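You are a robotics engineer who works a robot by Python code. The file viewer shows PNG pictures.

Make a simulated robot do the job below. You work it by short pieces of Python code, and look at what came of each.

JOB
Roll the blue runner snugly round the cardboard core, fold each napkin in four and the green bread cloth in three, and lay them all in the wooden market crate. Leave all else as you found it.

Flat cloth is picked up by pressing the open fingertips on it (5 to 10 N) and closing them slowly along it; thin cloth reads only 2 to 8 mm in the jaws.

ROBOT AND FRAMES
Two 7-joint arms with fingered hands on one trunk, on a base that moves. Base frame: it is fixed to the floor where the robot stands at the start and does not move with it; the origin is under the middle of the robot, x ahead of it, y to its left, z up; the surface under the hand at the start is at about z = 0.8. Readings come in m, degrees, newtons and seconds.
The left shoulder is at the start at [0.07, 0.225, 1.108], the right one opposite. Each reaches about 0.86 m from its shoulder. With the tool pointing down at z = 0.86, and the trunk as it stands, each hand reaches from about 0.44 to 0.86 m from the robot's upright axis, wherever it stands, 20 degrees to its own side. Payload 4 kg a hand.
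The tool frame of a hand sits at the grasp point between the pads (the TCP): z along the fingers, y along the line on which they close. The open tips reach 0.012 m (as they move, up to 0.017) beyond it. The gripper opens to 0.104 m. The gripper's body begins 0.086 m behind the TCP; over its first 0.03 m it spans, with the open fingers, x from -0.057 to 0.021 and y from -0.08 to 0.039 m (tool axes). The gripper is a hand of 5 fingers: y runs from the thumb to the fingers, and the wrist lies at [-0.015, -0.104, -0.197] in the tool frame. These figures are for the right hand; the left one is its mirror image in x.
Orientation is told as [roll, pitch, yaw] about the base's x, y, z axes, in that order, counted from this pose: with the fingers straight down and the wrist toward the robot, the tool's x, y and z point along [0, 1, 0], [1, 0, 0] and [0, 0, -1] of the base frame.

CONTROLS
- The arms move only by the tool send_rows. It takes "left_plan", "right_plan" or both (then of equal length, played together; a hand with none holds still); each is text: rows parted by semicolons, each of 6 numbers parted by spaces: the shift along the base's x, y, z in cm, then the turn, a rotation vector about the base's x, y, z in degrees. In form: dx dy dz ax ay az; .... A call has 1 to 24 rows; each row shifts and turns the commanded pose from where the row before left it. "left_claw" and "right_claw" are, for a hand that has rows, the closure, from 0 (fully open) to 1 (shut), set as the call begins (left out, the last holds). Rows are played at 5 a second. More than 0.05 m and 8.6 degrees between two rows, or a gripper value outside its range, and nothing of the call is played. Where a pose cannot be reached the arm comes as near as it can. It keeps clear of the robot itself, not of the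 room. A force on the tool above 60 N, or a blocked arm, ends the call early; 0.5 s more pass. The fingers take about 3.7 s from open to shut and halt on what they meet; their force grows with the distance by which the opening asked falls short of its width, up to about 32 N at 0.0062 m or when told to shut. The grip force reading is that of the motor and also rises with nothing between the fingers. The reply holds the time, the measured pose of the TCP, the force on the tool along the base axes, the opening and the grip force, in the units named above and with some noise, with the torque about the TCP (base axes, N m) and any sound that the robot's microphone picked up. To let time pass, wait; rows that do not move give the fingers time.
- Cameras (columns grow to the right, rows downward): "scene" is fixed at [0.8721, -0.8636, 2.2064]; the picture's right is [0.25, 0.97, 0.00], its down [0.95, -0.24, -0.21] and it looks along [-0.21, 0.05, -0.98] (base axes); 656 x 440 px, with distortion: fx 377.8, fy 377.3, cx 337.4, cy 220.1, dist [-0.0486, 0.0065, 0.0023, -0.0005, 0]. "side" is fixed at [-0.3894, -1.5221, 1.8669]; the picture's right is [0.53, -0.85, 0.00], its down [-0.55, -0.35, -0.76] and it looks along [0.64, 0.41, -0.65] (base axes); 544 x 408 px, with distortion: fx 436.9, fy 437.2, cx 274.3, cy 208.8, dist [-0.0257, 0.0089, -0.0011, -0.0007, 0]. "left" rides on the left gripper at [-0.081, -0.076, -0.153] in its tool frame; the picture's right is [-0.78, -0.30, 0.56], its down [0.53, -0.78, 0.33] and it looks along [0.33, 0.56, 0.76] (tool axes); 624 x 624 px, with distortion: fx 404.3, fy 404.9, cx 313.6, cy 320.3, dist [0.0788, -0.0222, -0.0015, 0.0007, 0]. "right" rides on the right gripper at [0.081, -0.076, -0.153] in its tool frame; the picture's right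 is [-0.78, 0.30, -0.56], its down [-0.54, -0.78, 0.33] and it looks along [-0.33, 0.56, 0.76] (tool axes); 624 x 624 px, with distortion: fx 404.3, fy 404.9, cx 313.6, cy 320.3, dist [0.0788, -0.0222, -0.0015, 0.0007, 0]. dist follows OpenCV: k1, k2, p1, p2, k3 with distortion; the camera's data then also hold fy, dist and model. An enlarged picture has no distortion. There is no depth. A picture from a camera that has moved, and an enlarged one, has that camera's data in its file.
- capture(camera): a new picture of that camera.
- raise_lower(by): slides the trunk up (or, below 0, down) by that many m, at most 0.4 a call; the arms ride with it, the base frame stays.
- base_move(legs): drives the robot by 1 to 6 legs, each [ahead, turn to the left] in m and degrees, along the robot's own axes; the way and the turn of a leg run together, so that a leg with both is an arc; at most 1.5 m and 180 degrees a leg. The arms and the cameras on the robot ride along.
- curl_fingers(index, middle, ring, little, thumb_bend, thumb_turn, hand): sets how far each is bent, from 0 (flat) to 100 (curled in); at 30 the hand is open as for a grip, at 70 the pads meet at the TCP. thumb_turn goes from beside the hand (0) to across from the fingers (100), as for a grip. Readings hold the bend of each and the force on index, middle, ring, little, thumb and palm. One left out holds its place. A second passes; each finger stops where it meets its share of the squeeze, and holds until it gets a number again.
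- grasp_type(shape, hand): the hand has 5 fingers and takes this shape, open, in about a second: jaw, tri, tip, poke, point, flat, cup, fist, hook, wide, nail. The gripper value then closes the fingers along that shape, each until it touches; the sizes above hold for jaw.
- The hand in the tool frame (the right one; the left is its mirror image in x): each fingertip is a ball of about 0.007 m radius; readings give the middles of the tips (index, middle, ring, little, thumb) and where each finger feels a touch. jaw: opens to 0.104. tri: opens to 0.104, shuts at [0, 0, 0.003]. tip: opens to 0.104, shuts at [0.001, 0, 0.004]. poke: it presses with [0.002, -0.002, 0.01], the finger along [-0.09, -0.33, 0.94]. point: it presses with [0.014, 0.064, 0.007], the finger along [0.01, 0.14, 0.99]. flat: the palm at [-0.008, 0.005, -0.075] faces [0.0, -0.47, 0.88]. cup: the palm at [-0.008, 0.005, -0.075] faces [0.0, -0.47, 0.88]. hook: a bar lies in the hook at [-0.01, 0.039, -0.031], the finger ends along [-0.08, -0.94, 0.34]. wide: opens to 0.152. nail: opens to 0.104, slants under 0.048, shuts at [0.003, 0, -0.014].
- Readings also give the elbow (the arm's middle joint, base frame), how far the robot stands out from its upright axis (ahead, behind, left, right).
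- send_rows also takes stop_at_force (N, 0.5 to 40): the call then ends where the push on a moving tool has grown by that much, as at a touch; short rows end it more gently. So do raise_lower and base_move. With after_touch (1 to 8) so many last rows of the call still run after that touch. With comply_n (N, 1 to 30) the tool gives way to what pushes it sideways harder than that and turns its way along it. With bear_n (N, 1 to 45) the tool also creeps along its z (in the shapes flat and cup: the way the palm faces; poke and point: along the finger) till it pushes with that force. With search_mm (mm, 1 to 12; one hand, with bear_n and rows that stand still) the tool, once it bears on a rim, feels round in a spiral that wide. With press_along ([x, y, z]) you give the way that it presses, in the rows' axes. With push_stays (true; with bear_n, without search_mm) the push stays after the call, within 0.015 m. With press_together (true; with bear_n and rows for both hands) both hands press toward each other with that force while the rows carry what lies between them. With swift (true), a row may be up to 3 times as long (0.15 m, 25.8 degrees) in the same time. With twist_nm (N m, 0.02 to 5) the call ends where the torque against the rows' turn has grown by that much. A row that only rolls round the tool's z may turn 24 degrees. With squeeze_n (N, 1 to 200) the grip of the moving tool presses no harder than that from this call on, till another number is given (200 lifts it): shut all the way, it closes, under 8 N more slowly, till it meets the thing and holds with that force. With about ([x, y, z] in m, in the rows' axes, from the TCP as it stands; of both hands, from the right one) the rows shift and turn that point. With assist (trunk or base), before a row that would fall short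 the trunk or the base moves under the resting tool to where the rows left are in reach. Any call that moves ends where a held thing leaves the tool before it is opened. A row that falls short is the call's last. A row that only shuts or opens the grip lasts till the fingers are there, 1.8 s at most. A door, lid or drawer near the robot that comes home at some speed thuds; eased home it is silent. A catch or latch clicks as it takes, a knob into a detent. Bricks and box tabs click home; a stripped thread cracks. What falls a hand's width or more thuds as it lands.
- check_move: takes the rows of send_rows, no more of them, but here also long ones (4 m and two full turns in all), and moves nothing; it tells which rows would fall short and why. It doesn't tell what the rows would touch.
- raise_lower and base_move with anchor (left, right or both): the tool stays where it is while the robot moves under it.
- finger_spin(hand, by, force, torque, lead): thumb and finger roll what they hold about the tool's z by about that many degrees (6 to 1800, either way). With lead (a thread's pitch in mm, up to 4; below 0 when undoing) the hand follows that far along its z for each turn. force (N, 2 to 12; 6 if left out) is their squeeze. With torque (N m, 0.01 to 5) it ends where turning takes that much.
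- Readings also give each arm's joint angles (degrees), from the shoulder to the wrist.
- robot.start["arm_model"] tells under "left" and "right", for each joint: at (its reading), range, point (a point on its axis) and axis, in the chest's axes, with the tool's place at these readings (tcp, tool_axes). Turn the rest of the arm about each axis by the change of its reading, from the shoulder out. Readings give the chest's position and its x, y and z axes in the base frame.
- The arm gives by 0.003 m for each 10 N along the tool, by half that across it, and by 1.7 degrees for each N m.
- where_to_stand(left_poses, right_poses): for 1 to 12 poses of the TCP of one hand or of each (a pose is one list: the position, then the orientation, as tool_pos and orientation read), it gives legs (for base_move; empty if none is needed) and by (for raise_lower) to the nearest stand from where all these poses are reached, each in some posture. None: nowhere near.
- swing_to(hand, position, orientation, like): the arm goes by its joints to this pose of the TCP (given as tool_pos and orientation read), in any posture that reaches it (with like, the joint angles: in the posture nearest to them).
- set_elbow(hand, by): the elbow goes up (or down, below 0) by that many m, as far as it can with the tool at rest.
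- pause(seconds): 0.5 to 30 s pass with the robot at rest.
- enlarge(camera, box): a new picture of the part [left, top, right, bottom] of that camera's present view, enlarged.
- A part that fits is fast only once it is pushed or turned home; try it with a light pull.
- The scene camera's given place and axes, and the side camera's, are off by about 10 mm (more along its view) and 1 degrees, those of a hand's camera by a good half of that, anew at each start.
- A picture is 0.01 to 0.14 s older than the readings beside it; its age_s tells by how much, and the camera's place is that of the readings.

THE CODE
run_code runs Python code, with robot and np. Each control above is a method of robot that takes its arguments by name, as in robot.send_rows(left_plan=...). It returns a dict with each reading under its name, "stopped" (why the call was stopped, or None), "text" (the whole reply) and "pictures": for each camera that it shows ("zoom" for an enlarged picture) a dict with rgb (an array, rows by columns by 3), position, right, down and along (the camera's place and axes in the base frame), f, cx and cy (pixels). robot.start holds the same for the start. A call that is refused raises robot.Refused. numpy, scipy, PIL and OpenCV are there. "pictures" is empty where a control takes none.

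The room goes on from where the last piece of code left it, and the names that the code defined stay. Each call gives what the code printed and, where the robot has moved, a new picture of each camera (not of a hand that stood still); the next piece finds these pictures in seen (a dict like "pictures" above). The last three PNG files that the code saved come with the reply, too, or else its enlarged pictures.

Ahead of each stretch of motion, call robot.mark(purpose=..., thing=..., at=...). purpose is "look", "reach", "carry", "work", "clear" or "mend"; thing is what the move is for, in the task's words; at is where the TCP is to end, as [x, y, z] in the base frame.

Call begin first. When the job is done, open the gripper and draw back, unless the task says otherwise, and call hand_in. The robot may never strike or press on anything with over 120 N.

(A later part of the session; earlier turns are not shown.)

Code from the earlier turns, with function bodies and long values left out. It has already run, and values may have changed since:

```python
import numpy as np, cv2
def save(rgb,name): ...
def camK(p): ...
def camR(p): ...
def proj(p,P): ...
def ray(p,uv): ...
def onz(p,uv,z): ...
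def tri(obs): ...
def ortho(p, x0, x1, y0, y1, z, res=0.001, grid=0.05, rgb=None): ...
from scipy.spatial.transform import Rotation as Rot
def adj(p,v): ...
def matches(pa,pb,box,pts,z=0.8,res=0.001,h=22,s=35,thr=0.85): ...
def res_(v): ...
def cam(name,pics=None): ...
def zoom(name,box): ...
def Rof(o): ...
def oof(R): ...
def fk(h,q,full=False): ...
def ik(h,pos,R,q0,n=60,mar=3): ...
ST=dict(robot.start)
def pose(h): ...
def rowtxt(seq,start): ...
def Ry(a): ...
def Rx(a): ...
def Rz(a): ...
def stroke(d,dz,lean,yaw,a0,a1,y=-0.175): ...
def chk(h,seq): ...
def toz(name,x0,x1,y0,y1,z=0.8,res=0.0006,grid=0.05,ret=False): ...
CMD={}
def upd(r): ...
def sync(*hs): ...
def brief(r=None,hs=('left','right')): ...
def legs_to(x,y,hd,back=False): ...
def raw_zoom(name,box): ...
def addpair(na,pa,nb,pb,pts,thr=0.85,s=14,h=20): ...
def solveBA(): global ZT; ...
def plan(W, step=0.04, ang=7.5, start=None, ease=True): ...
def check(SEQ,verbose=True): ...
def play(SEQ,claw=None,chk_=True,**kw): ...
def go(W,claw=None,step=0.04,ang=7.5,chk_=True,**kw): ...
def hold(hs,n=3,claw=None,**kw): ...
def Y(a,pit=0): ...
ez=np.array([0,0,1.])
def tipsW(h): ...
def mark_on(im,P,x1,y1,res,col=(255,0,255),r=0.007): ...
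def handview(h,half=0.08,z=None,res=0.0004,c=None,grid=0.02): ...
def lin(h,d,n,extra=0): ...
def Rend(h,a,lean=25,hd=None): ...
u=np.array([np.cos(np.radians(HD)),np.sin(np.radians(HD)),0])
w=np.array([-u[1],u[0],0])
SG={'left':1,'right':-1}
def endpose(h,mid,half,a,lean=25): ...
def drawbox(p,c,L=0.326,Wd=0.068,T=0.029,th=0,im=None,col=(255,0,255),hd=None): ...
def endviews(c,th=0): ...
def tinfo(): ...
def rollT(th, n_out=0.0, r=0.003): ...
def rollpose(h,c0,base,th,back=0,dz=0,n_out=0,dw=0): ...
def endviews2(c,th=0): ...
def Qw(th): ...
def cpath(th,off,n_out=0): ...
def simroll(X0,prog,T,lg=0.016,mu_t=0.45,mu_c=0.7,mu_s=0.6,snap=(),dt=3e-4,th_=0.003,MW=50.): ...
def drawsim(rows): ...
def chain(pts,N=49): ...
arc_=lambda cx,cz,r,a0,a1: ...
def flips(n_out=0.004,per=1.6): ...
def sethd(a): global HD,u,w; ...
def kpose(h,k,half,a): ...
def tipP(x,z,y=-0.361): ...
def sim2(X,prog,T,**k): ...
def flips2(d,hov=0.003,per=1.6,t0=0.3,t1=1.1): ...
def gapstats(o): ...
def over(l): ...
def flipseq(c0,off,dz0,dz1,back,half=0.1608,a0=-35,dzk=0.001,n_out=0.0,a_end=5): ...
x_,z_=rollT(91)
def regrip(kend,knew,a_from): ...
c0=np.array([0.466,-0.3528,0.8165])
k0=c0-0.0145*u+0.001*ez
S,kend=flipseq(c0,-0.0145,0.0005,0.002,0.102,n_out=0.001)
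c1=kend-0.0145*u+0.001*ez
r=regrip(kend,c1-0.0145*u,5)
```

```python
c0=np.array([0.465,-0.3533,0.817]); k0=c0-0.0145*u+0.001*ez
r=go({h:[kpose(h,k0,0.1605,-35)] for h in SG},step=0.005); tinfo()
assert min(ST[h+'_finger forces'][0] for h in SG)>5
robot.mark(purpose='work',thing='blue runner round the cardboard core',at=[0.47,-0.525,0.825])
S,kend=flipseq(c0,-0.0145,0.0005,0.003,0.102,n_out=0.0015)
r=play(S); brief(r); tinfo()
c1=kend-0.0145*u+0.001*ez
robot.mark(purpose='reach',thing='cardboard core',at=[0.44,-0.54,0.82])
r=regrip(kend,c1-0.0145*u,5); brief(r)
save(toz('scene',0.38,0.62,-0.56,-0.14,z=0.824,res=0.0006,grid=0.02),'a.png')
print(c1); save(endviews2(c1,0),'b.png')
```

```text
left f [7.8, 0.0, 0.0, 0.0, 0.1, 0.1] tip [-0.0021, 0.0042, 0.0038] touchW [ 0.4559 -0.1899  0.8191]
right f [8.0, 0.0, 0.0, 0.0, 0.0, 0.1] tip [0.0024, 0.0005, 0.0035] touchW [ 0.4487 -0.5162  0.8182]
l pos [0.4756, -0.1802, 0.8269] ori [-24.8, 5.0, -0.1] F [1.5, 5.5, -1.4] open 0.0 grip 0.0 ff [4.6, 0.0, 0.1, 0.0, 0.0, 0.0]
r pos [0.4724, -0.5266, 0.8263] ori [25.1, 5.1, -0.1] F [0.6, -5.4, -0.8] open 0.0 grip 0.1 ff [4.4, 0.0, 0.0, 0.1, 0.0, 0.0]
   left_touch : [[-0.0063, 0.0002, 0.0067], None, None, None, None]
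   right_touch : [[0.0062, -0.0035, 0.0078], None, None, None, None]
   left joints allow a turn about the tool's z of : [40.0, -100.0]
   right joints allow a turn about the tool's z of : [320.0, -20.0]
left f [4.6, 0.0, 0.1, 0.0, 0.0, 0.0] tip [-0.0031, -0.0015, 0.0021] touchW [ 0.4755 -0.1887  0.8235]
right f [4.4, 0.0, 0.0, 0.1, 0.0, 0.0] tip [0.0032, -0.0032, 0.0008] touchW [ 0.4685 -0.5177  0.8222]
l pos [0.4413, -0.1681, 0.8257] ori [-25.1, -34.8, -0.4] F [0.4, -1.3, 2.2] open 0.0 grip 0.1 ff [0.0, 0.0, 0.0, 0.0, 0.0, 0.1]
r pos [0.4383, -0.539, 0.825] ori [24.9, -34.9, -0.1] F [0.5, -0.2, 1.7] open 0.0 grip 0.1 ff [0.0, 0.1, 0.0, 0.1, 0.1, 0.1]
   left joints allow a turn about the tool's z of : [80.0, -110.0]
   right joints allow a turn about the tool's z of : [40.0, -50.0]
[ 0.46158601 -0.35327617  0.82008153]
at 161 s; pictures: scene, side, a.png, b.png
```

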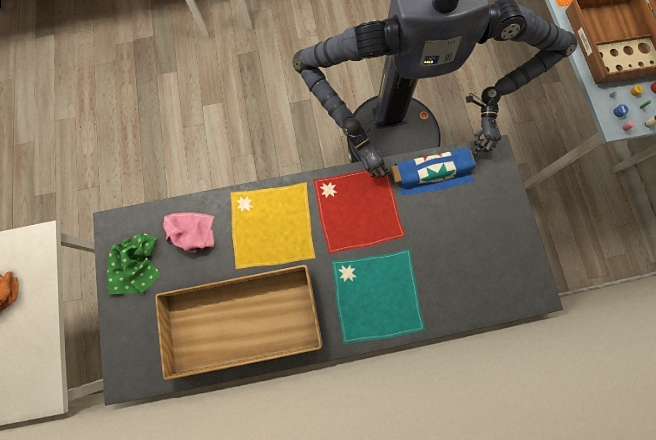

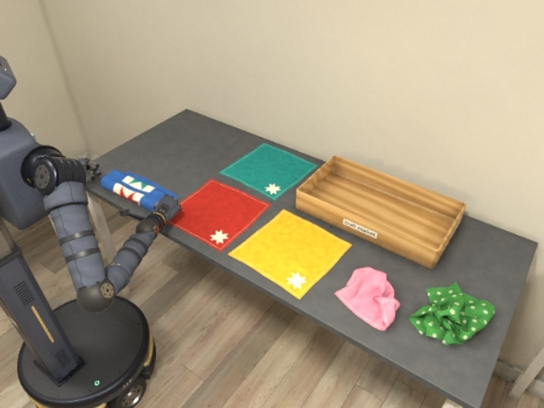

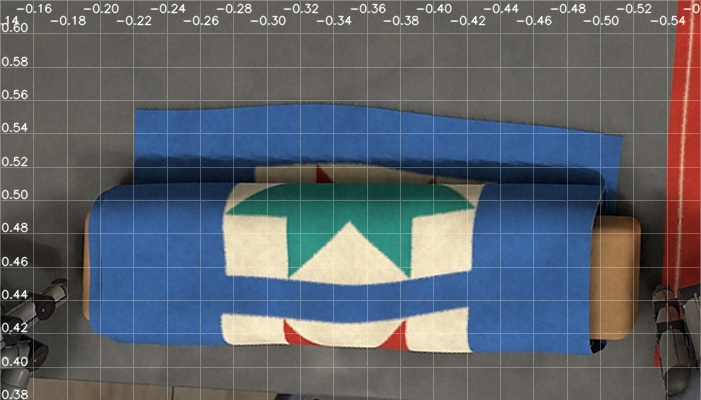

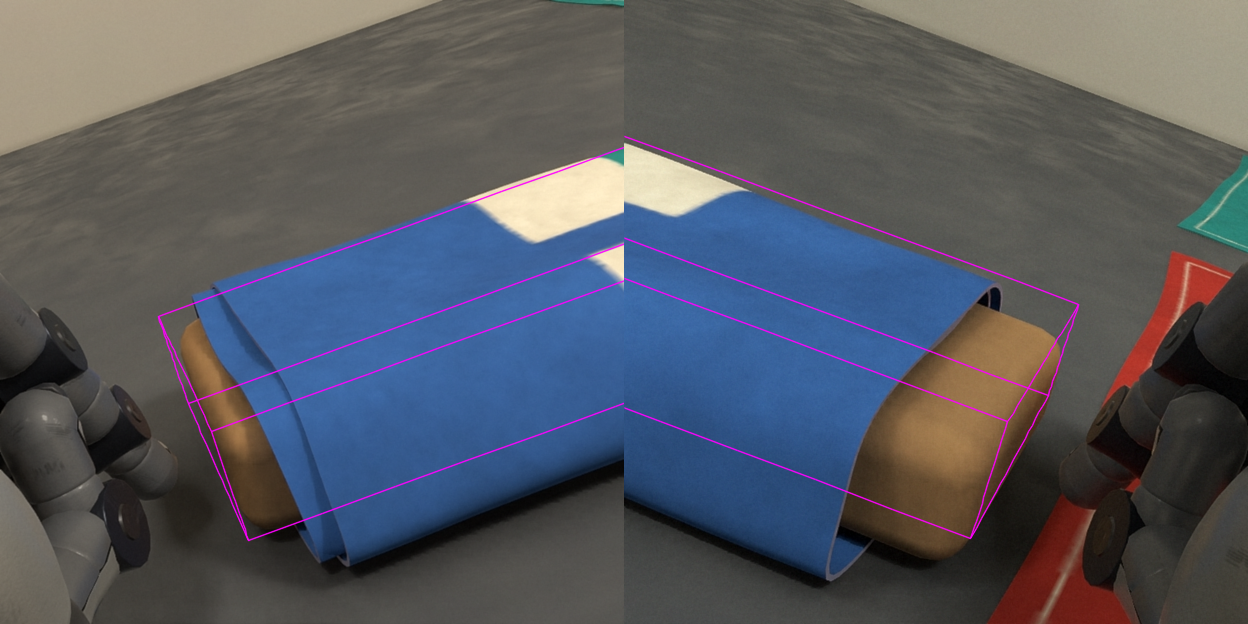

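```python
sethd(-1.2)
c0=np.array([0.4575,-0.354,0.818]); k0=c0-0.0145*u+0.001*ez
r=go({h:[kpose(h,k0,0.1605,-35)] for h in SG},step=0.005); tinfo()
assert min(ST[h+'_finger forces'][0] for h in SG)>5
robot.mark(purpose='work',thing='blue runner round the cardboard core',at=[0.57,-0.527,0.826])
S,kend=flipseq(c0,-0.0145,0.0005,0.001,0.0,n_out=0.0015)
r=play(S); brief(r); tinfo()
robot.mark(purpose='clear',thing='blue runner',at=[0.56,-0.56,0.92])
r=go({h:[kpose(h,kend,0.175,20),kpose(h,kend+0.03*ez,0.185,10),(kend+SG[h]*0.2*w+0.11*ez-0.01*u,Y(-2))] for h in SG}); brief(r)
save(toz('scene',0.46,0.68,-0.56,-0.14,z=0.824,res=0.0005,grid=0.02),'a.png')
save(zoom('side',[105,140,205,215])['rgb'],'b.png')
```

```text
left f [8.7, 0.0, 0.0, 0.0, 0.0, 0.0] tip [-0.0017, 0.0013, 0.0033] touchW [ 0.447  -0.1897  0.8195]
right f [8.2, 0.0, 0.0, 0.0, 0.1, 0.0] tip [0.0024, 0.0, 0.0036] touchW [ 0.441  -0.5176  0.8197]
l pos [0.5747, -0.1823, 0.8276] ori [-24.8, 25.3, -1.1] F [0.9, 4.1, -1.8] open 0.0 grip 0.0 ff [3.2, 0.0, 0.0, 0.0, 0.0, 0.0]
r pos [0.5671, -0.5287, 0.8272] ori [25.1, 25.2, -0.9] F [1.8, -3.5, 0.4] open 0.0 grip 0.2 ff [3.2, 0.1, 0.1, 0.0, 0.0, 0.1]
   left_touch : [[-0.006, 0.0026, 0.0071], None, None, None, None]
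   right_touch : [[0.0064, -0.006, 0.0056], None, None, None, None]
   left joints allow a turn about the tool's z of : [130.0, -130.0]
   right joints allow a turn about the tool's z of : [120.0, -20.0]
left f [3.2, 0.0, 0.0, 0.0, 0.0, 0.0] tip [-0.0023, 0.0011, 0.003] touchW [ 0.5752 -0.1907  0.8229]
right f [3.2, 0.1, 0.1, 0.0, 0.0, 0.1] tip [0.0038, -0.0057, -0.0005] touchW [ 0.5608 -0.5204  0.8276]
l pos [0.565, -0.1558, 0.9307] ori [0.0, 0.1, -1.8] F [0.3, -0.3, 0.3] open 0.0 grip 0.1 ff [0.0, 0.0, 0.1, 0.0, 0.1, 0.0]
r pos [0.5559, -0.5559, 0.93] ori [0.2, 0.2, -1.9] F [0.4, -0.6, 0.1] open 0.0 grip 0.0 ff [0.0, 0.1, 0.1, 0.1, 0.0, 0.0]
   left joints allow a turn about the tool's z of : [230.0, -100.0]
   right joints allow a turn about the tool's z of : [310.0, -30.0]
at 170 s; pictures: scene, right, left, side, a.png, b.png
```

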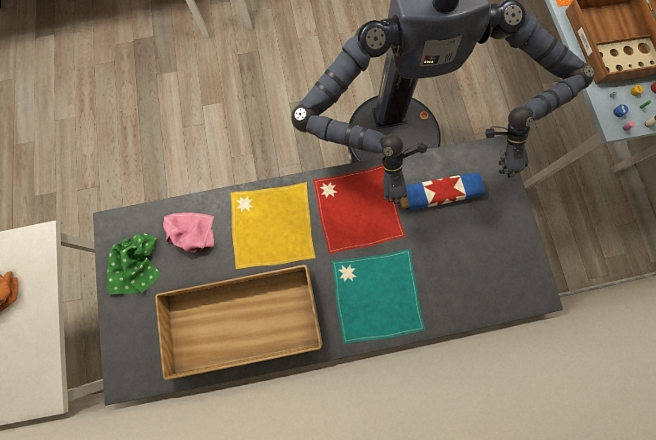

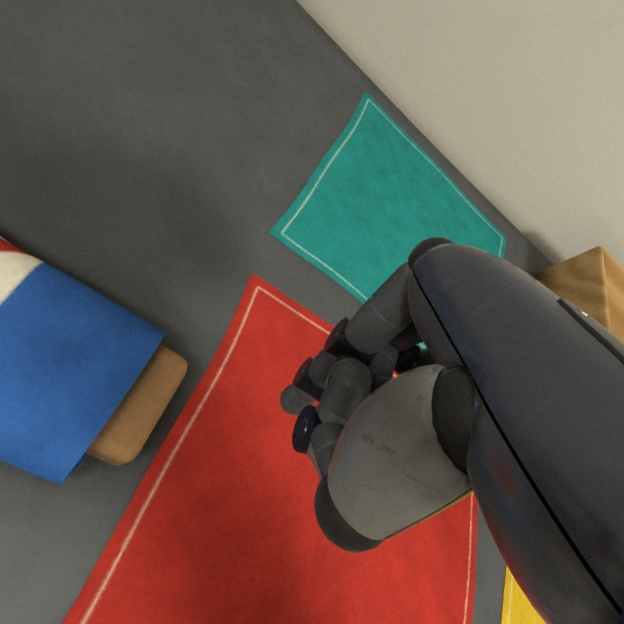

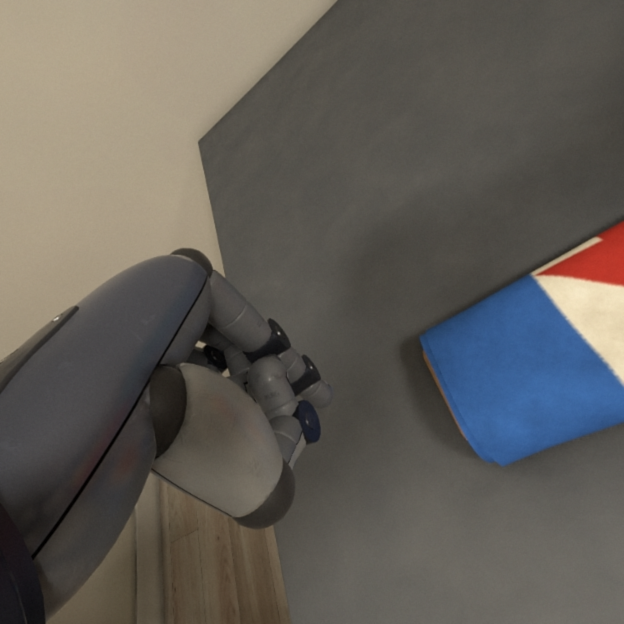

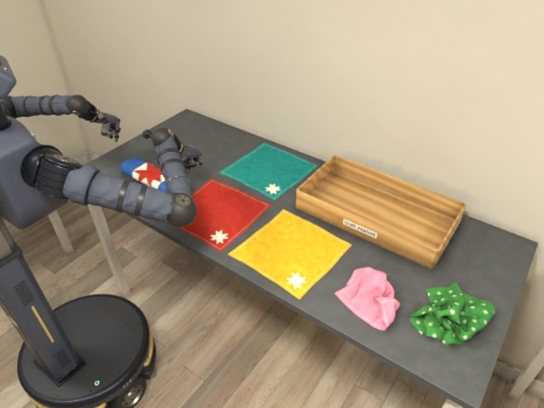

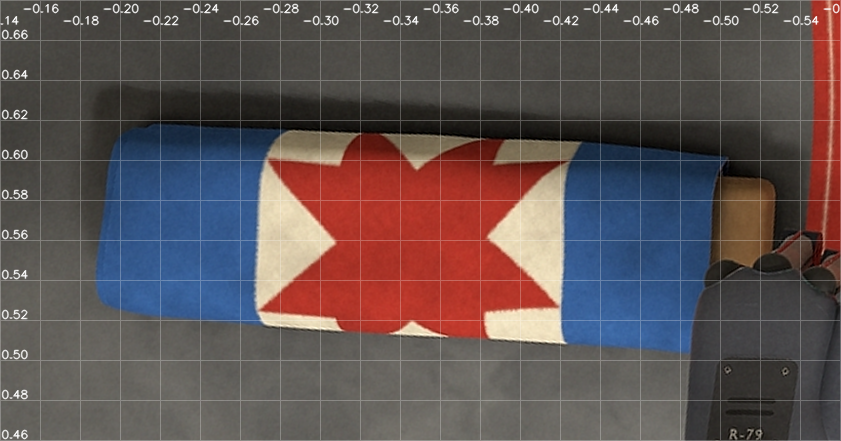

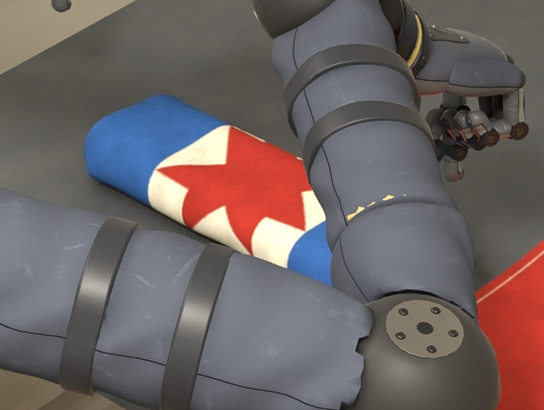

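```python
def hsvmask(im,col):
    H=cv2.cvtColor(im,cv2.COLOR_RGB2HSV).astype(int);h,s,v=H[...,0],H[...,1],H[...,2]
    m={'red':((h<8)|(h>176))&(s>150),'teal':(h>74)&(h<96)&(s>110),'yellow':(h>20)&(h<32)&(s>170)&(v>120),'pink':((h>160)|(h<4))&(s>50)&(s<165)&(v>90),'green':(h>45)&(h<73)&(s>90),'blue':(h>100)&(h<118)&(s>110)}[col]
    m=cv2.morphologyEx(m.astype(np.uint8),cv2.MORPH_CLOSE,np.ones((9,9),np.uint8))
    cs,_=cv2.findContours(m,cv2.RETR_EXTERNAL,cv2.CHAIN_APPROX_NONE);return max(cs,key=cv2.contourArea)[:,0,:]
def outline(col,x0,x1,y0,y1,z=0.799,res=0.0006,name='scene'):
    im=toz(name,x0,x1,y0,y1,z=z,res=res,grid=0);c=hsvmask(im,col)
    P=np.c_[x1-c[:,1]*res,y1-c[:,0]*res]
    (cx,cy),(a,b),an=cv2.minAreaRect((P*1000).astype(np.float32));an=(an+45)%90-45
    d=np.array([np.cos(np.radians(an)),np.sin(np.radians(an))]);e=np.array([-d[1],d[0]])
    K={n:P[np.argmax(P@(sx*d+sy*e))] for n,sx,sy in (('NL',-1,1),('NR',-1,-1),('FL',1,1),('FR',1,-1))}
    print(col,'angle %.1f'%an,'size %.3f x %.3f'%(np.ptp(P@d),np.ptp(P@e)),'area %.4f'%(cv2.contourArea(c)*res*res),{k:np.round(v,3).tolist() for k,v in K.items()})
    return P,K
PT,KT=outline('teal',0.68,1.08,-0.9,-0.5); PY,KY=outline('yellow',0.32,0.71,-1.22,-0.84)
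def virt(h,seq,bx,by,bh,dtr=0):
    cp=np.array(ST['chest position']);A=np.array(ST['chest axes']);h0=np.degrees(np.arctan2(A[0][1],A[0][0]));Q=Rz(h0-bh)
    s=[(Q@(np.array(p)-[bx,by,0])+[cp[0],cp[1],-dtr],Q@R) for p,R in seq]
    r=robot.check_move(**{h+'_plan':rowtxt(s,CMD[h])});t=r['text'].split('\n')[0]
    return 'ok' if 'fall short' not in t else t.split('fall short: ')[1][:80]
sync()
for bx,dtr in ((0.12,0),(0.12,-0.07),(0.16,-0.04)):
    print(bx,dtr)
    print(' red1',virt('right',[((0.54,-0.805,0.81),Y(0)),((0.62,-0.805,0.96),Y(0)),((0.50,-0.805,0.82),Y(0,-15))],bx,-0.69,-1,dtr))
    print(' red2R',virt('right',[((0.60,-0.68,0.81),Y(90)),((0.60,-0.76,0.96),Y(90)),((0.60,-0.59,0.82),Y(90))],bx,-0.69,-1,dtr),'| L',virt('left',[((0.50,-0.68,0.81),Y(-90)),((0.50,-0.76,0.96),Y(-90)),((0.50,-0.59,0.82),Y(-90))],bx,-0.69,-1,dtr))
    print(' teal1',virt('right',[((0.875,-0.825,0.81),Y(-4)),((0.86,-0.825,0.96),Y(-4)),((0.66,-0.825,0.82),Y(-4,-15))],bx,-0.69,-1,dtr),'| L',virt('left',[((0.89,-0.575,0.81),Y(-4)),((0.86,-0.575,0.96),Y(-4))],bx,-0.69,-1,dtr))
    print(' teal2R',virt('right',[((0.78,-0.70,0.81),Y(90)),((0.76,-0.76,0.96),Y(90)),((0.76,-0.60,0.82),Y(90))],bx,-0.69,-1,dtr))
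```

```text
teal angle -6.5 size 0.307 x 0.304 area 0.0887 {'NL': [0.743, -0.538], 'NR': [0.712, -0.835], 'FL': [1.04, -0.573], 'FR': [1.009, -0.87]}
yellow angle -7.6 size 0.306 x 0.301 area 0.0875 {'NL': [0.387, -0.854], 'NR': [0.351, -1.148], 'FL': [0.682, -0.894], 'FR': [0.648, -1.187]}
0.12 0
 red1 row 3 (row 3: joint 3, 5 at its end (1 is at the shoulder); short by 0.018 m and
 red2R row 1, 2, 3 (row 1: joint 7 at its end (1 is at the shoulder); short by 0.069 m  | L ok
 teal1 ok | L ok
 teal2R row 1, 2, 3 (row 1: joint 7 at its end (1 is at the shoulder); short by 0.135 m 
0.12 -0.07
 red1 row 3 (row 3: joint 4, 5 at its end (1 is at the shoulder); short by 0.039 m and
 red2R row 1, 2, 3 (row 1: joint 7 at its end (1 is at the shoulder); short by 0.071 m  | L ok
 teal1 ok | L ok
 teal2R row 1, 2, 3 (row 1: joint 7 at its end (1 is at the shoulder); short by 0.125 m 
0.16 -0.04
 red1 row 3 (row 3: joint 4 at its end (1 is at the shoulder); short by 0.093 m and 8.
 red2R row 1, 2, 3 (row 1: joint 3, 7 at its end (1 is at the shoulder); short by 0.041 | L ok
 teal1 ok | L ok
 teal2R row 1, 2, 3 (row 1: joint 7 at its end (1 is at the shoulder); short by 0.113 m
at 170 s; pictures: scene, side, 444_zoom.png, 446_zoom.png
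```

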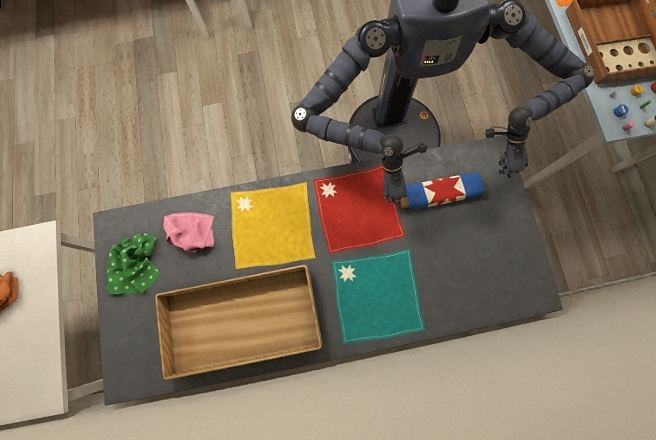

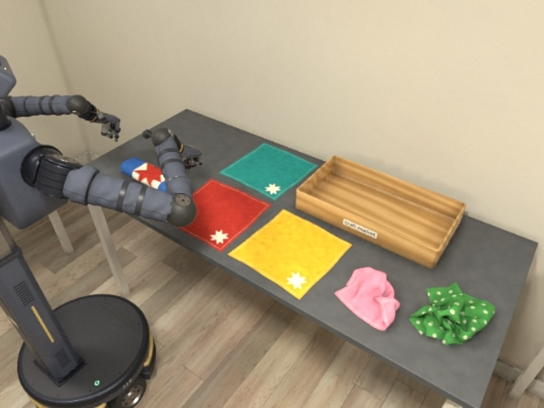

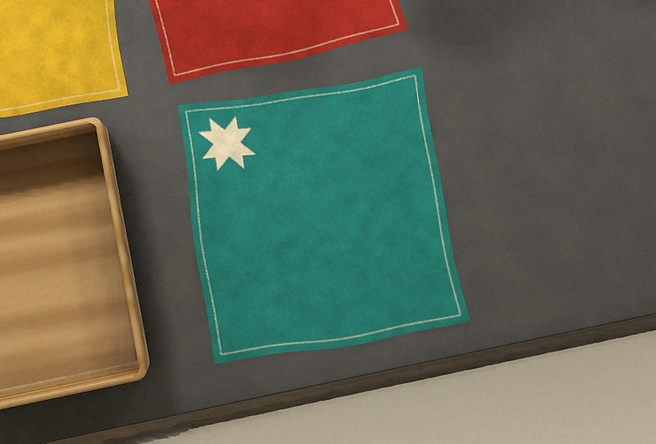

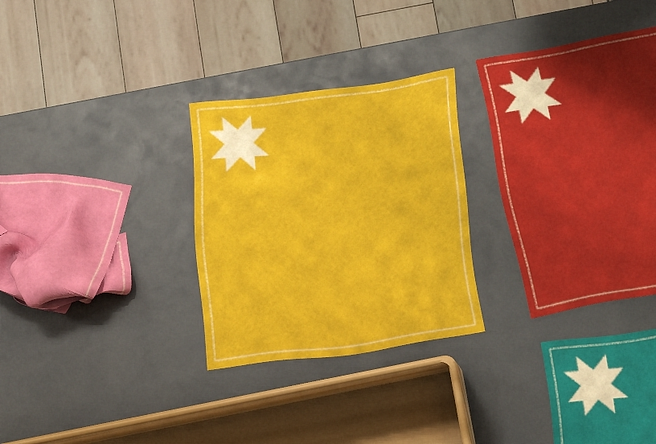

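```python
for dtr in (0,-0.05):
  for yaw,pit in ((0,0),(0,-15),(-90,0)):
    for y in (0.125,) if yaw==0 else (-0.1,0,0.1):
        print(dtr,yaw,pit,y,' '.join('%.2f:%s'%(d,'+' if virt('left',[((d,y,0.95),Y(yaw,pit)),((d,y,0.81),Y(yaw,pit))],0,0,0,dtr)=='ok' else '-') for d in (0.26,0.3,0.34,0.38,0.42,0.46,0.6,0.64,0.68,0.72,0.76,0.8,0.84)))
```

```text
0 0 0 0.125 0.26:- 0.30:- 0.34:- 0.38:- 0.42:+ 0.46:+ 0.60:+ 0.64:+ 0.68:+ 0.72:+ 0.76:+ 0.80:- 0.84:-
0 0 -15 0.125 0.26:- 0.30:- 0.34:- 0.38:- 0.42:- 0.46:+ 0.60:+ 0.64:+ 0.68:+ 0.72:+ 0.76:+ 0.80:+ 0.84:-
0 -90 0 -0.1 0.26:+ 0.30:+ 0.34:+ 0.38:+ 0.42:+ 0.46:+ 0.60:+ 0.64:- 0.68:- 0.72:- 0.76:- 0.80:- 0.84:-
0 -90 0 0 0.26:+ 0.30:+ 0.34:+ 0.38:+ 0.42:+ 0.46:+ 0.60:+ 0.64:+ 0.68:- 0.72:- 0.76:- 0.80:- 0.84:-
0 -90 0 0.1 0.26:- 0.30:+ 0.34:+ 0.38:+ 0.42:+ 0.46:+ 0.60:+ 0.64:+ 0.68:- 0.72:- 0.76:- 0.80:- 0.84:-
-0.05 0 0 0.125 0.26:- 0.30:- 0.34:- 0.38:- 0.42:+ 0.46:+ 0.60:+ 0.64:+ 0.68:+ 0.72:+ 0.76:+ 0.80:+ 0.84:-
-0.05 0 -15 0.125 0.26:- 0.30:- 0.34:- 0.38:- 0.42:- 0.46:+ 0.60:+ 0.64:+ 0.68:+ 0.72:+ 0.76:+ 0.80:+ 0.84:+
-0.05 -90 0 -0.1 0.26:+ 0.30:+ 0.34:+ 0.38:+ 0.42:+ 0.46:+ 0.60:+ 0.64:+ 0.68:- 0.72:- 0.76:- 0.80:- 0.84:-
-0.05 -90 0 0 0.26:+ 0.30:+ 0.34:+ 0.38:+ 0.42:+ 0.46:+ 0.60:+ 0.64:+ 0.68:- 0.72:- 0.76:- 0.80:- 0.84:-
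-0.05 -90 0 0.1 0.26:- 0.30:+ 0.34:+ 0.38:+ 0.42:+ 0.46:+ 0.60:+ 0.64:+ 0.68:+ 0.72:- 0.76:- 0.80:- 0.84:-
at 170 s; pictures: scene, side
```

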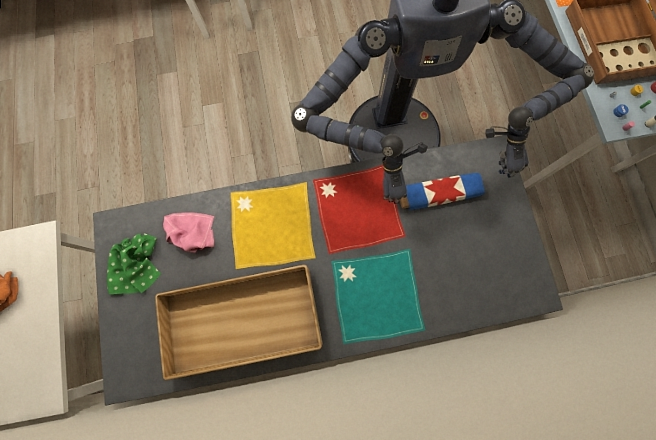

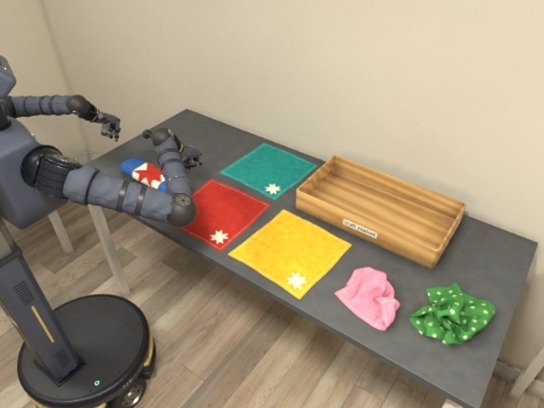

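```python
robot.mark(purpose='reach',thing='red napkin',at=[0.542,-0.80,0.82])
r=upd(robot.base_move(legs=legs_to(0.112,-0.685,-2))); print(r['stopped'],ST['robot x, y, heading'],ST['chest position'],ST['left_joint angles'],ST['right_joint angles'])
for h in SG: r=upd(robot.grasp_type(shape='jaw',hand=h))
sync(); brief(r)
q=ST['right_joint angles']; like=[q[0],q[1],q[2],q[3],q[4]+180,-q[5],q[6]+180]; print(like)
def qpos(h,p,R,q0):
    cp=np.array(ST['chest position']);A=np.array(ST['chest axes']);return ik(h,A@(np.array(p)-cp),A@R,q0)
print(qpos('right',[0.56,-0.84,0.95],Y(-1),like))
save(toz('scene',0.36,0.74,-0.87,-0.49,z=0.799,res=0.0006,grid=0.02),'a.png')
```

```text
None [0.0941, -0.6841, -3.0] [0.0954, -0.6831, 1.1791] [64.0, 51.8, -69.8, 123.4, 42.0, -84.6, 69.0] [54.3, 54.1, -56.8, 119.4, -136.2, 80.7, -125.1]
l pos [0.6134, -0.5283, 0.9303] ori [0.0, 0.1, -1.3] F [0.1, -0.4, -0.3] open 0.1023 grip 0.1 ff [0.0, 0.0, 0.0, 0.0, 0.0, 0.0]
r pos [0.6088, -0.929, 0.929] ori [0.2, 0.3, -1.3] F [-0.5, -0.6, 0.5] open 0.0967 grip 0.1 ff [0.0, 0.0, 0.1, 0.0, 0.0, 0.0]
[54.3, 54.1, -56.8, 119.4, 43.80000000000001, -80.6, 54.900000000000006]
(array([ 57.49513795,  42.3369855 , -60.549775  , 129.44174786,  38.9664166 , -97.2812003 ,  67.55508247]), np.float64(7.114821492433111e-06))
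at 181 s; pictures: scene, right, left, side, a.png
```

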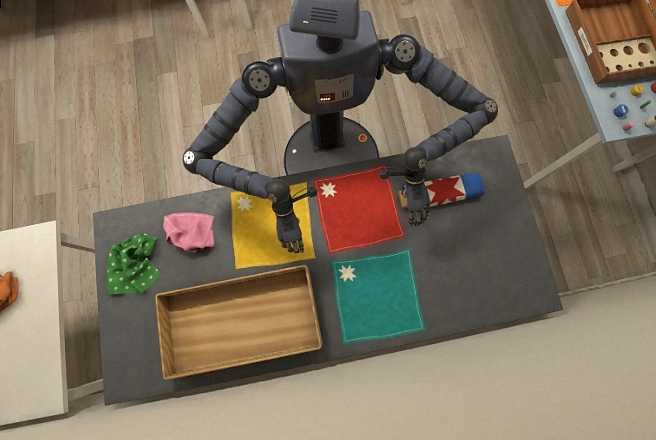

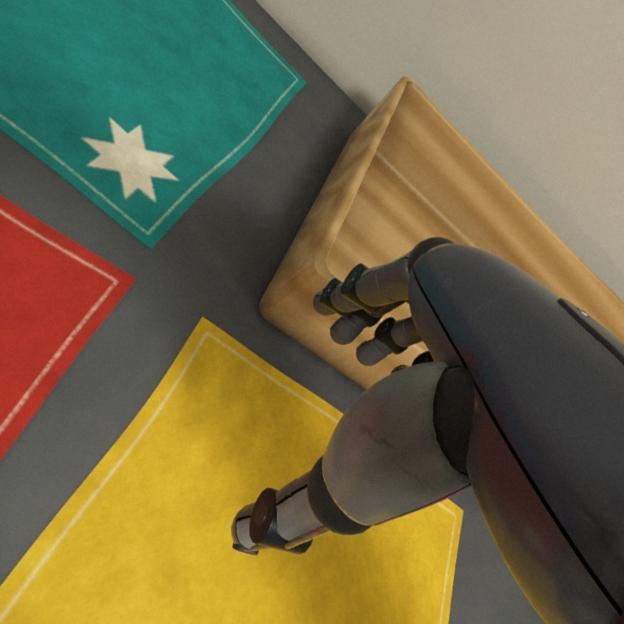

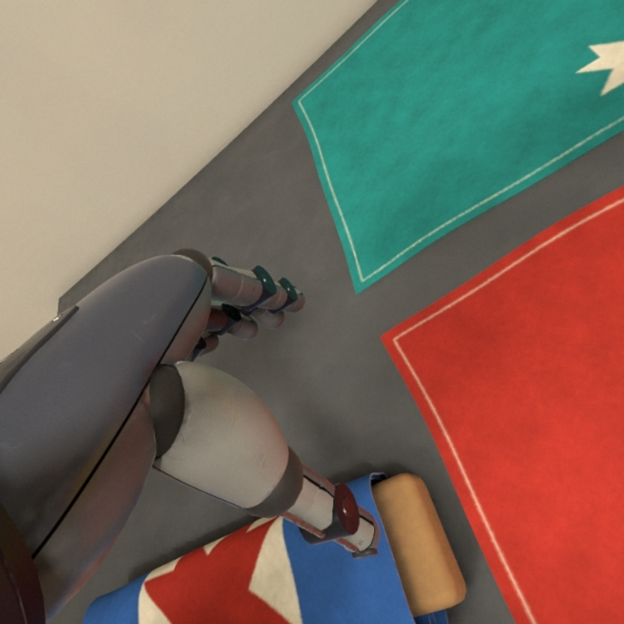

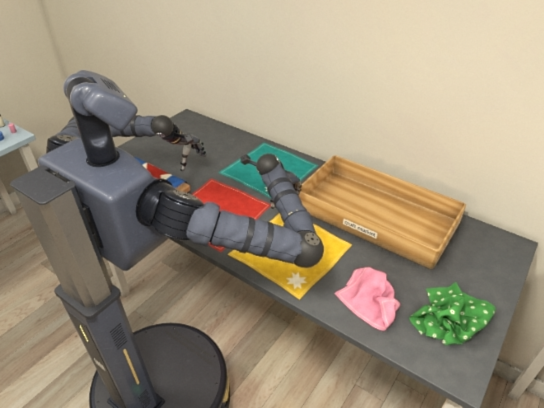

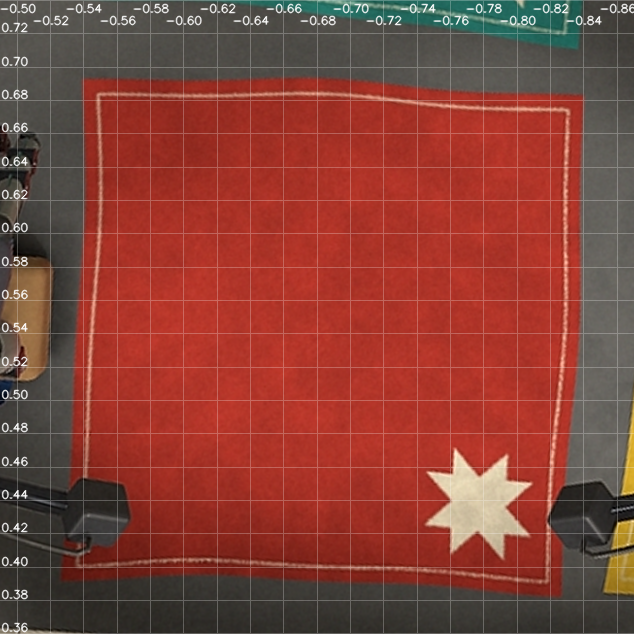

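```python
def worldfk(h,q):
    cp=np.array(ST['chest position']);A=np.array(ST['chest axes']);p,R,P,Ax=fk(h,q,True);return cp+A.T@p,A.T@R,cp+P@A
q0=np.array(ST['right_joint angles']);q1,e=qpos('right',[0.54,-0.83,0.95],Y(-2.3),like)
for f in np.linspace(0,1,9):
    p,R,P=worldfk('right',q0+f*(q1-q0));print(np.round(p,3),'cam',np.round(p+R@[0.081,-0.076,-0.153],3),'wrist',np.round(P[6],3))
```

```text
[ 0.609 -0.929  0.929] cam [ 0.535 -0.847  1.083] wrist [ 0.538 -0.943  1.083]
[ 0.577 -0.783  0.976] cam [ 0.536 -0.828  1.156] wrist [ 0.525 -0.898  1.091]
[ 0.547 -0.701  1.084] cam [ 0.559 -0.854  1.194] wrist [ 0.51  -0.864  1.112]
[ 0.558 -0.696  1.191] cam [ 0.585 -0.882  1.17 ] wrist [ 0.501 -0.847  1.138]
[ 0.607 -0.737  1.237] cam [ 0.58  -0.874  1.109] wrist [ 0.502 -0.843  1.156]
[ 0.659 -0.781  1.203] cam [ 0.537 -0.832  1.067] wrist [ 0.507 -0.844  1.158]
[ 0.671 -0.806  1.115] cam [ 0.488 -0.785  1.071] wrist [ 0.508 -0.844  1.144]
[ 0.627 -0.816  1.018] cam [ 0.466 -0.755  1.096] wrist [ 0.495 -0.843  1.121]
[ 0.54 -0.83  0.95] cam [ 0.467 -0.746  1.103] wrist [ 0.468 -0.842  1.103]
at 181 s; pictures: none, as the robot has not moved
```

```python
robot.mark(purpose='reach',thing='red napkin',at=[0.534,-0.808,0.813])
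r=upd(robot.swing_to(hand='right',position=[0.54,-0.83,0.95],orientation=[0,0,-2.3],like=[float(a) for a in q1])); print(r['stopped'],ST['right_joint angles']); sync()
ZP_=0.8135
def down(P,R,claw=0.6,via=0.05,z=None):
    z=ZP_ if z is None else z
    return go({h:[(np.r_[P[h][:2],z+via],R[h]),(np.r_[P[h][:2],z],R[h])] for h in P},claw=claw,squeeze_n=16)
P={'left':np.array([0.5415,-0.578]),'right':np.array([0.534,-0.808])};RR_={h:Y(-2.3) for h in SG}
S=plan({h:[(np.r_[P[h],0.865],RR_[h]),(np.r_[P[h],0.816],RR_[h])] for h in P},step=0.018)
r=play(S,claw=0.6,squeeze_n=16); brief(r); print(ST['left_fingertips'],ST['right_fingertips'])
```

```text
None [58.2, 41.2, -62.9, 133.1, 37.8, -101.2, 72.9]
l pos [0.5408, -0.578, 0.8166] ori [-0.1, 0.1, -2.3] F [0.3, 0.4, -0.7] open 0.0409 grip 0.1 ff [0.1, 0.0, 0.0, 0.0, 0.0, 0.0]
r pos [0.5346, -0.8083, 0.8159] ori [0.0, 0.3, -2.0] F [-0.5, -0.8, -0.4] open 0.0413 grip 0.1 ff [0.1, 0.1, 0.1, 0.1, 0.0, 0.1]
   left joints allow a turn about the tool's z of : [250.0, -80.0]
   right joints allow a turn about the tool's z of : [90.0, -250.0]
[[-0.0062, 0.0284, 0.0038], [0.0107, 0.0279, 0.0036], [0.028, 0.028, 0.0018], [0.0431, 0.0306, -0.012], [0.0001, -0.0282, 0.003]] [[0.0061, 0.0267, 0.0036], [-0.0104, 0.0288, 0.0031], [-0.027, 0.0292, 0.0015], [-0.0413, 0.0293, -0.0125], [0.0002, -0.0279, 0.003]]
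at 190 s; pictures: scene, right, left, side
```

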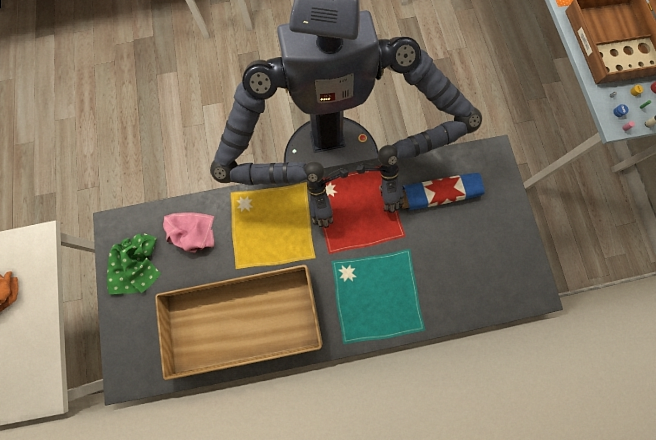

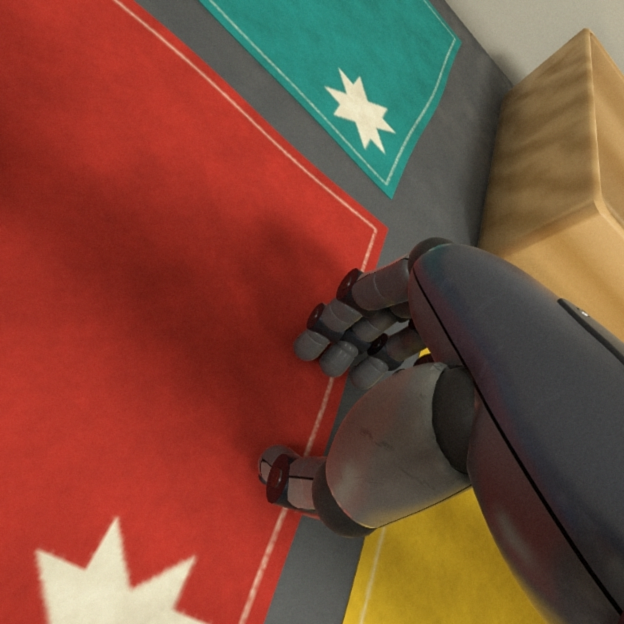

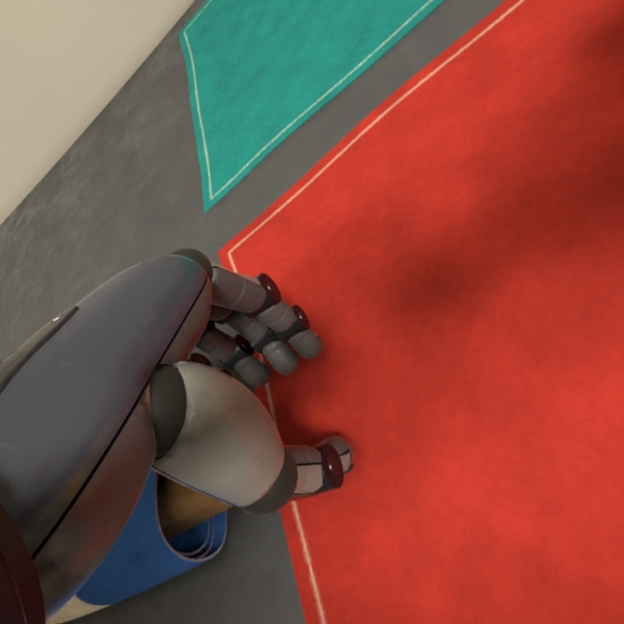

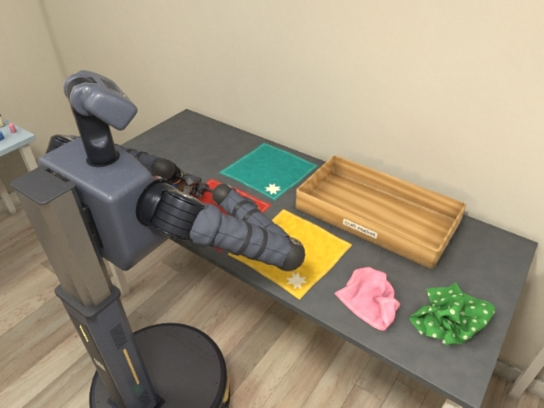

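```python
save(zoom('left',[100,440,260,600])['rgb'],'a.png')
def pinch(hs,f=5,sq=16,n=9):
    r=hold(hs,4,bear_n=f); z={h:ST[h+'_tool_pos'][2] for h in hs}
    r=hold(hs,n,claw=1.0,bear_n=f,squeeze_n=sq)
    for h in hs: print(h,'z',z[h],ST[h+'_tool_pos'][2],'open',ST[h+'_opening'],'grip',ST[h+'_grip_force'],'Fz',ST[h+'_ft_force'][2],'tips',[ST[h+'_fingertips'][i] for i in (0,1,4)])
    sync(*hs); return r
r=go({h:[(np.r_[P[h],0.813],RR_[h])] for h in P})
r=pinch(['left','right'])
robot.mark(purpose='work',thing='red napkin',at=[0.534,-0.808,0.955])
r=go({h:[(CMD[h][0]+0.155*ez,CMD[h][1])] for h in P},step=0.025); brief(r)
```

```text
left z 0.8123 0.8127 open 0.0 grip 15.7 Fz 5.4 tips [[-0.0119, 0.0013, 0.0035], [0.0095, 0.0037, 0.0045], [-0.0014, -0.0056, 0.003]]
right z 0.8122 0.8126 open 0.0 grip 16.2 Fz 3.8 tips [[0.007, -0.002, 0.003], [-0.011, 0.0026, 0.0042], [-0.0006, -0.0064, 0.0034]]
l pos [0.5408, -0.5778, 0.9641] ori [0.0, 0.0, -2.3] F [-0.1, -0.5, -0.1] open 0.0 grip 16.6 ff [0.1, 0.0, 0.1, 0.1, 0.0, 0.0]
r pos [0.5342, -0.8087, 0.964] ori [0.0, 0.3, -2.0] F [-0.2, -1.7, -0.6] open 0.0 grip 15.8 ff [0.0, 0.0, 0.1, 0.1, 0.1, 0.0]
   left joints allow a turn about the tool's z of : [250.0, -80.0]
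   right joints allow a turn about the tool's z of : [80.0, -250.0]
at 198 s; pictures: scene, right, left, side, a.png
```

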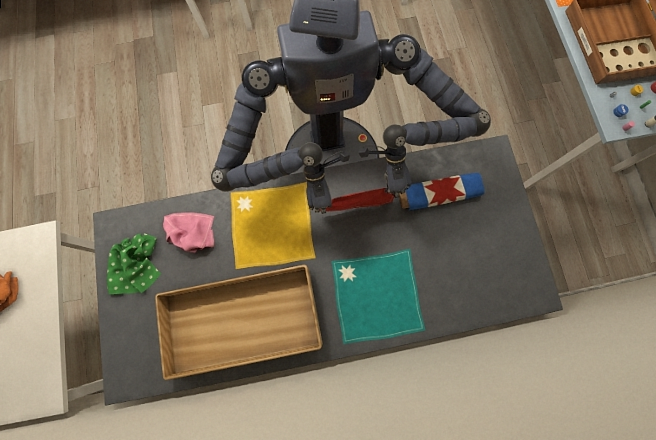

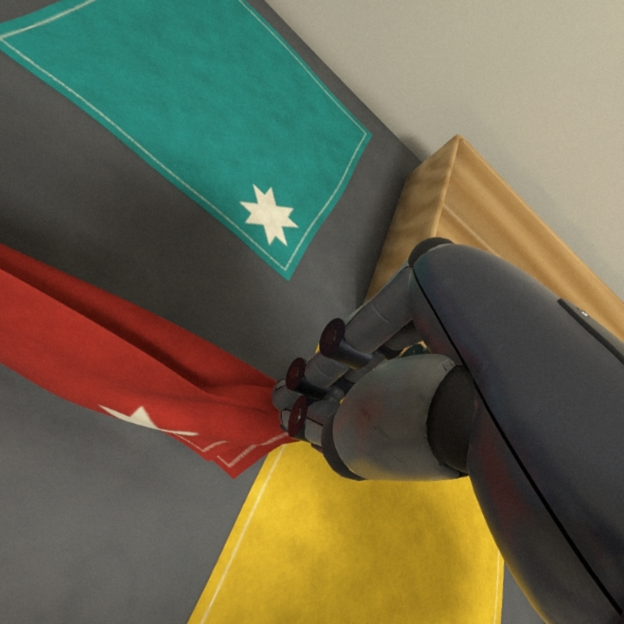

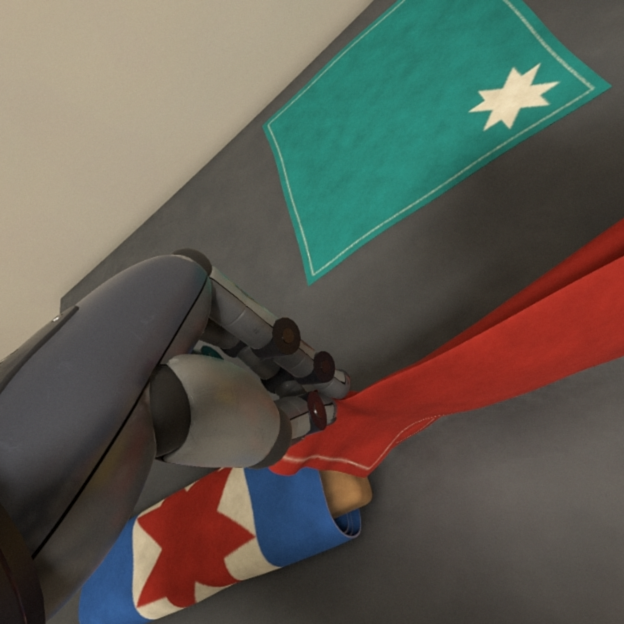

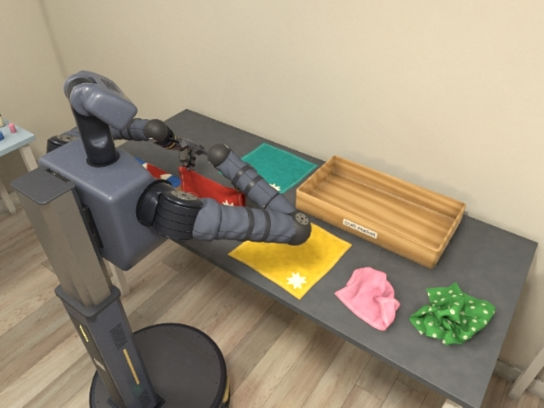

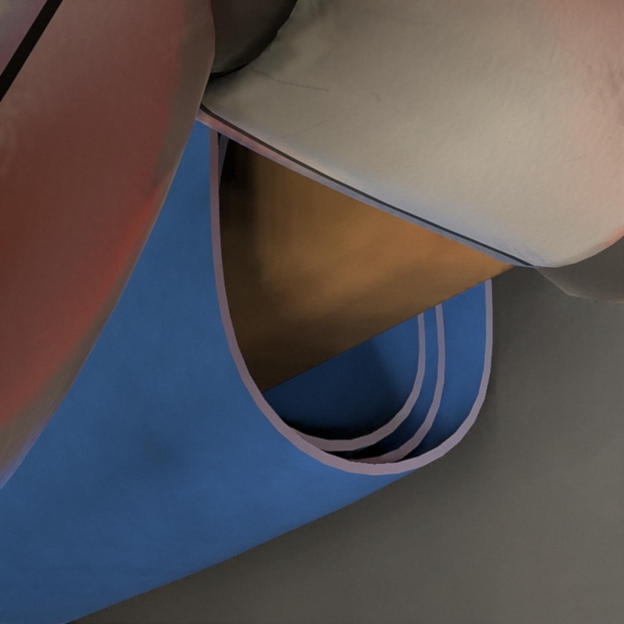

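```python
sync()
def lay(hs,d,path,step=0.016):
    # path: (advance along d, z, tilt towards d); positions are relative to where the hands hang now
    d=np.array(d,float);ax=np.cross(ez,d)
    W={h:[(np.r_[(CMD[h][0]+a*d)[:2],z],Rot.from_rotvec(np.radians(t)*ax).as_matrix()@CMD[h][1]) for a,z,t in path] for h in hs}
    return go(W,step=step,ang=5)
def dirv(a): return np.array([np.cos(np.radians(a)),np.sin(np.radians(a)),0])
robot.mark(purpose='work',thing='red napkin',at=[0.68,-0.82,0.82])
r=go({h:[(CMD[h][0]+[-0.022,-0.006,-0.008],CMD[h][1])] for h in SG})
r=lay(SG,dirv(-2.3),[(0.02,0.937,0),(0.06,0.905,4),(0.11,0.862,9),(0.15,0.83,13),(0.166,0.82,15)]); brief(r)
save(toz('scene',0.46,0.76,-0.88,-0.5,z=0.802,res=0.0006,grid=0.02),'a.png')
```

```text
l pos [0.6846, -0.5913, 0.8194] ori [0.1, 15.0, -2.2] F [0.0, 0.8, -0.7] open 0.0 grip 16.1 ff [0.1, 0.1, 0.0, 0.1, 0.1, 0.0]
r pos [0.6785, -0.8209, 0.8208] ori [0.4, 15.3, -1.7] F [-0.2, -1.7, -0.7] open 0.0 grip 15.8 ff [0.0, 0.0, 0.1, 0.0, 0.0, 0.1]
   left joints allow a turn about the tool's z of : [110.0, -100.0]
   right joints allow a turn about the tool's z of : [100.0, -100.0]
at 202 s; pictures: scene, right, left, side, a.png
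```

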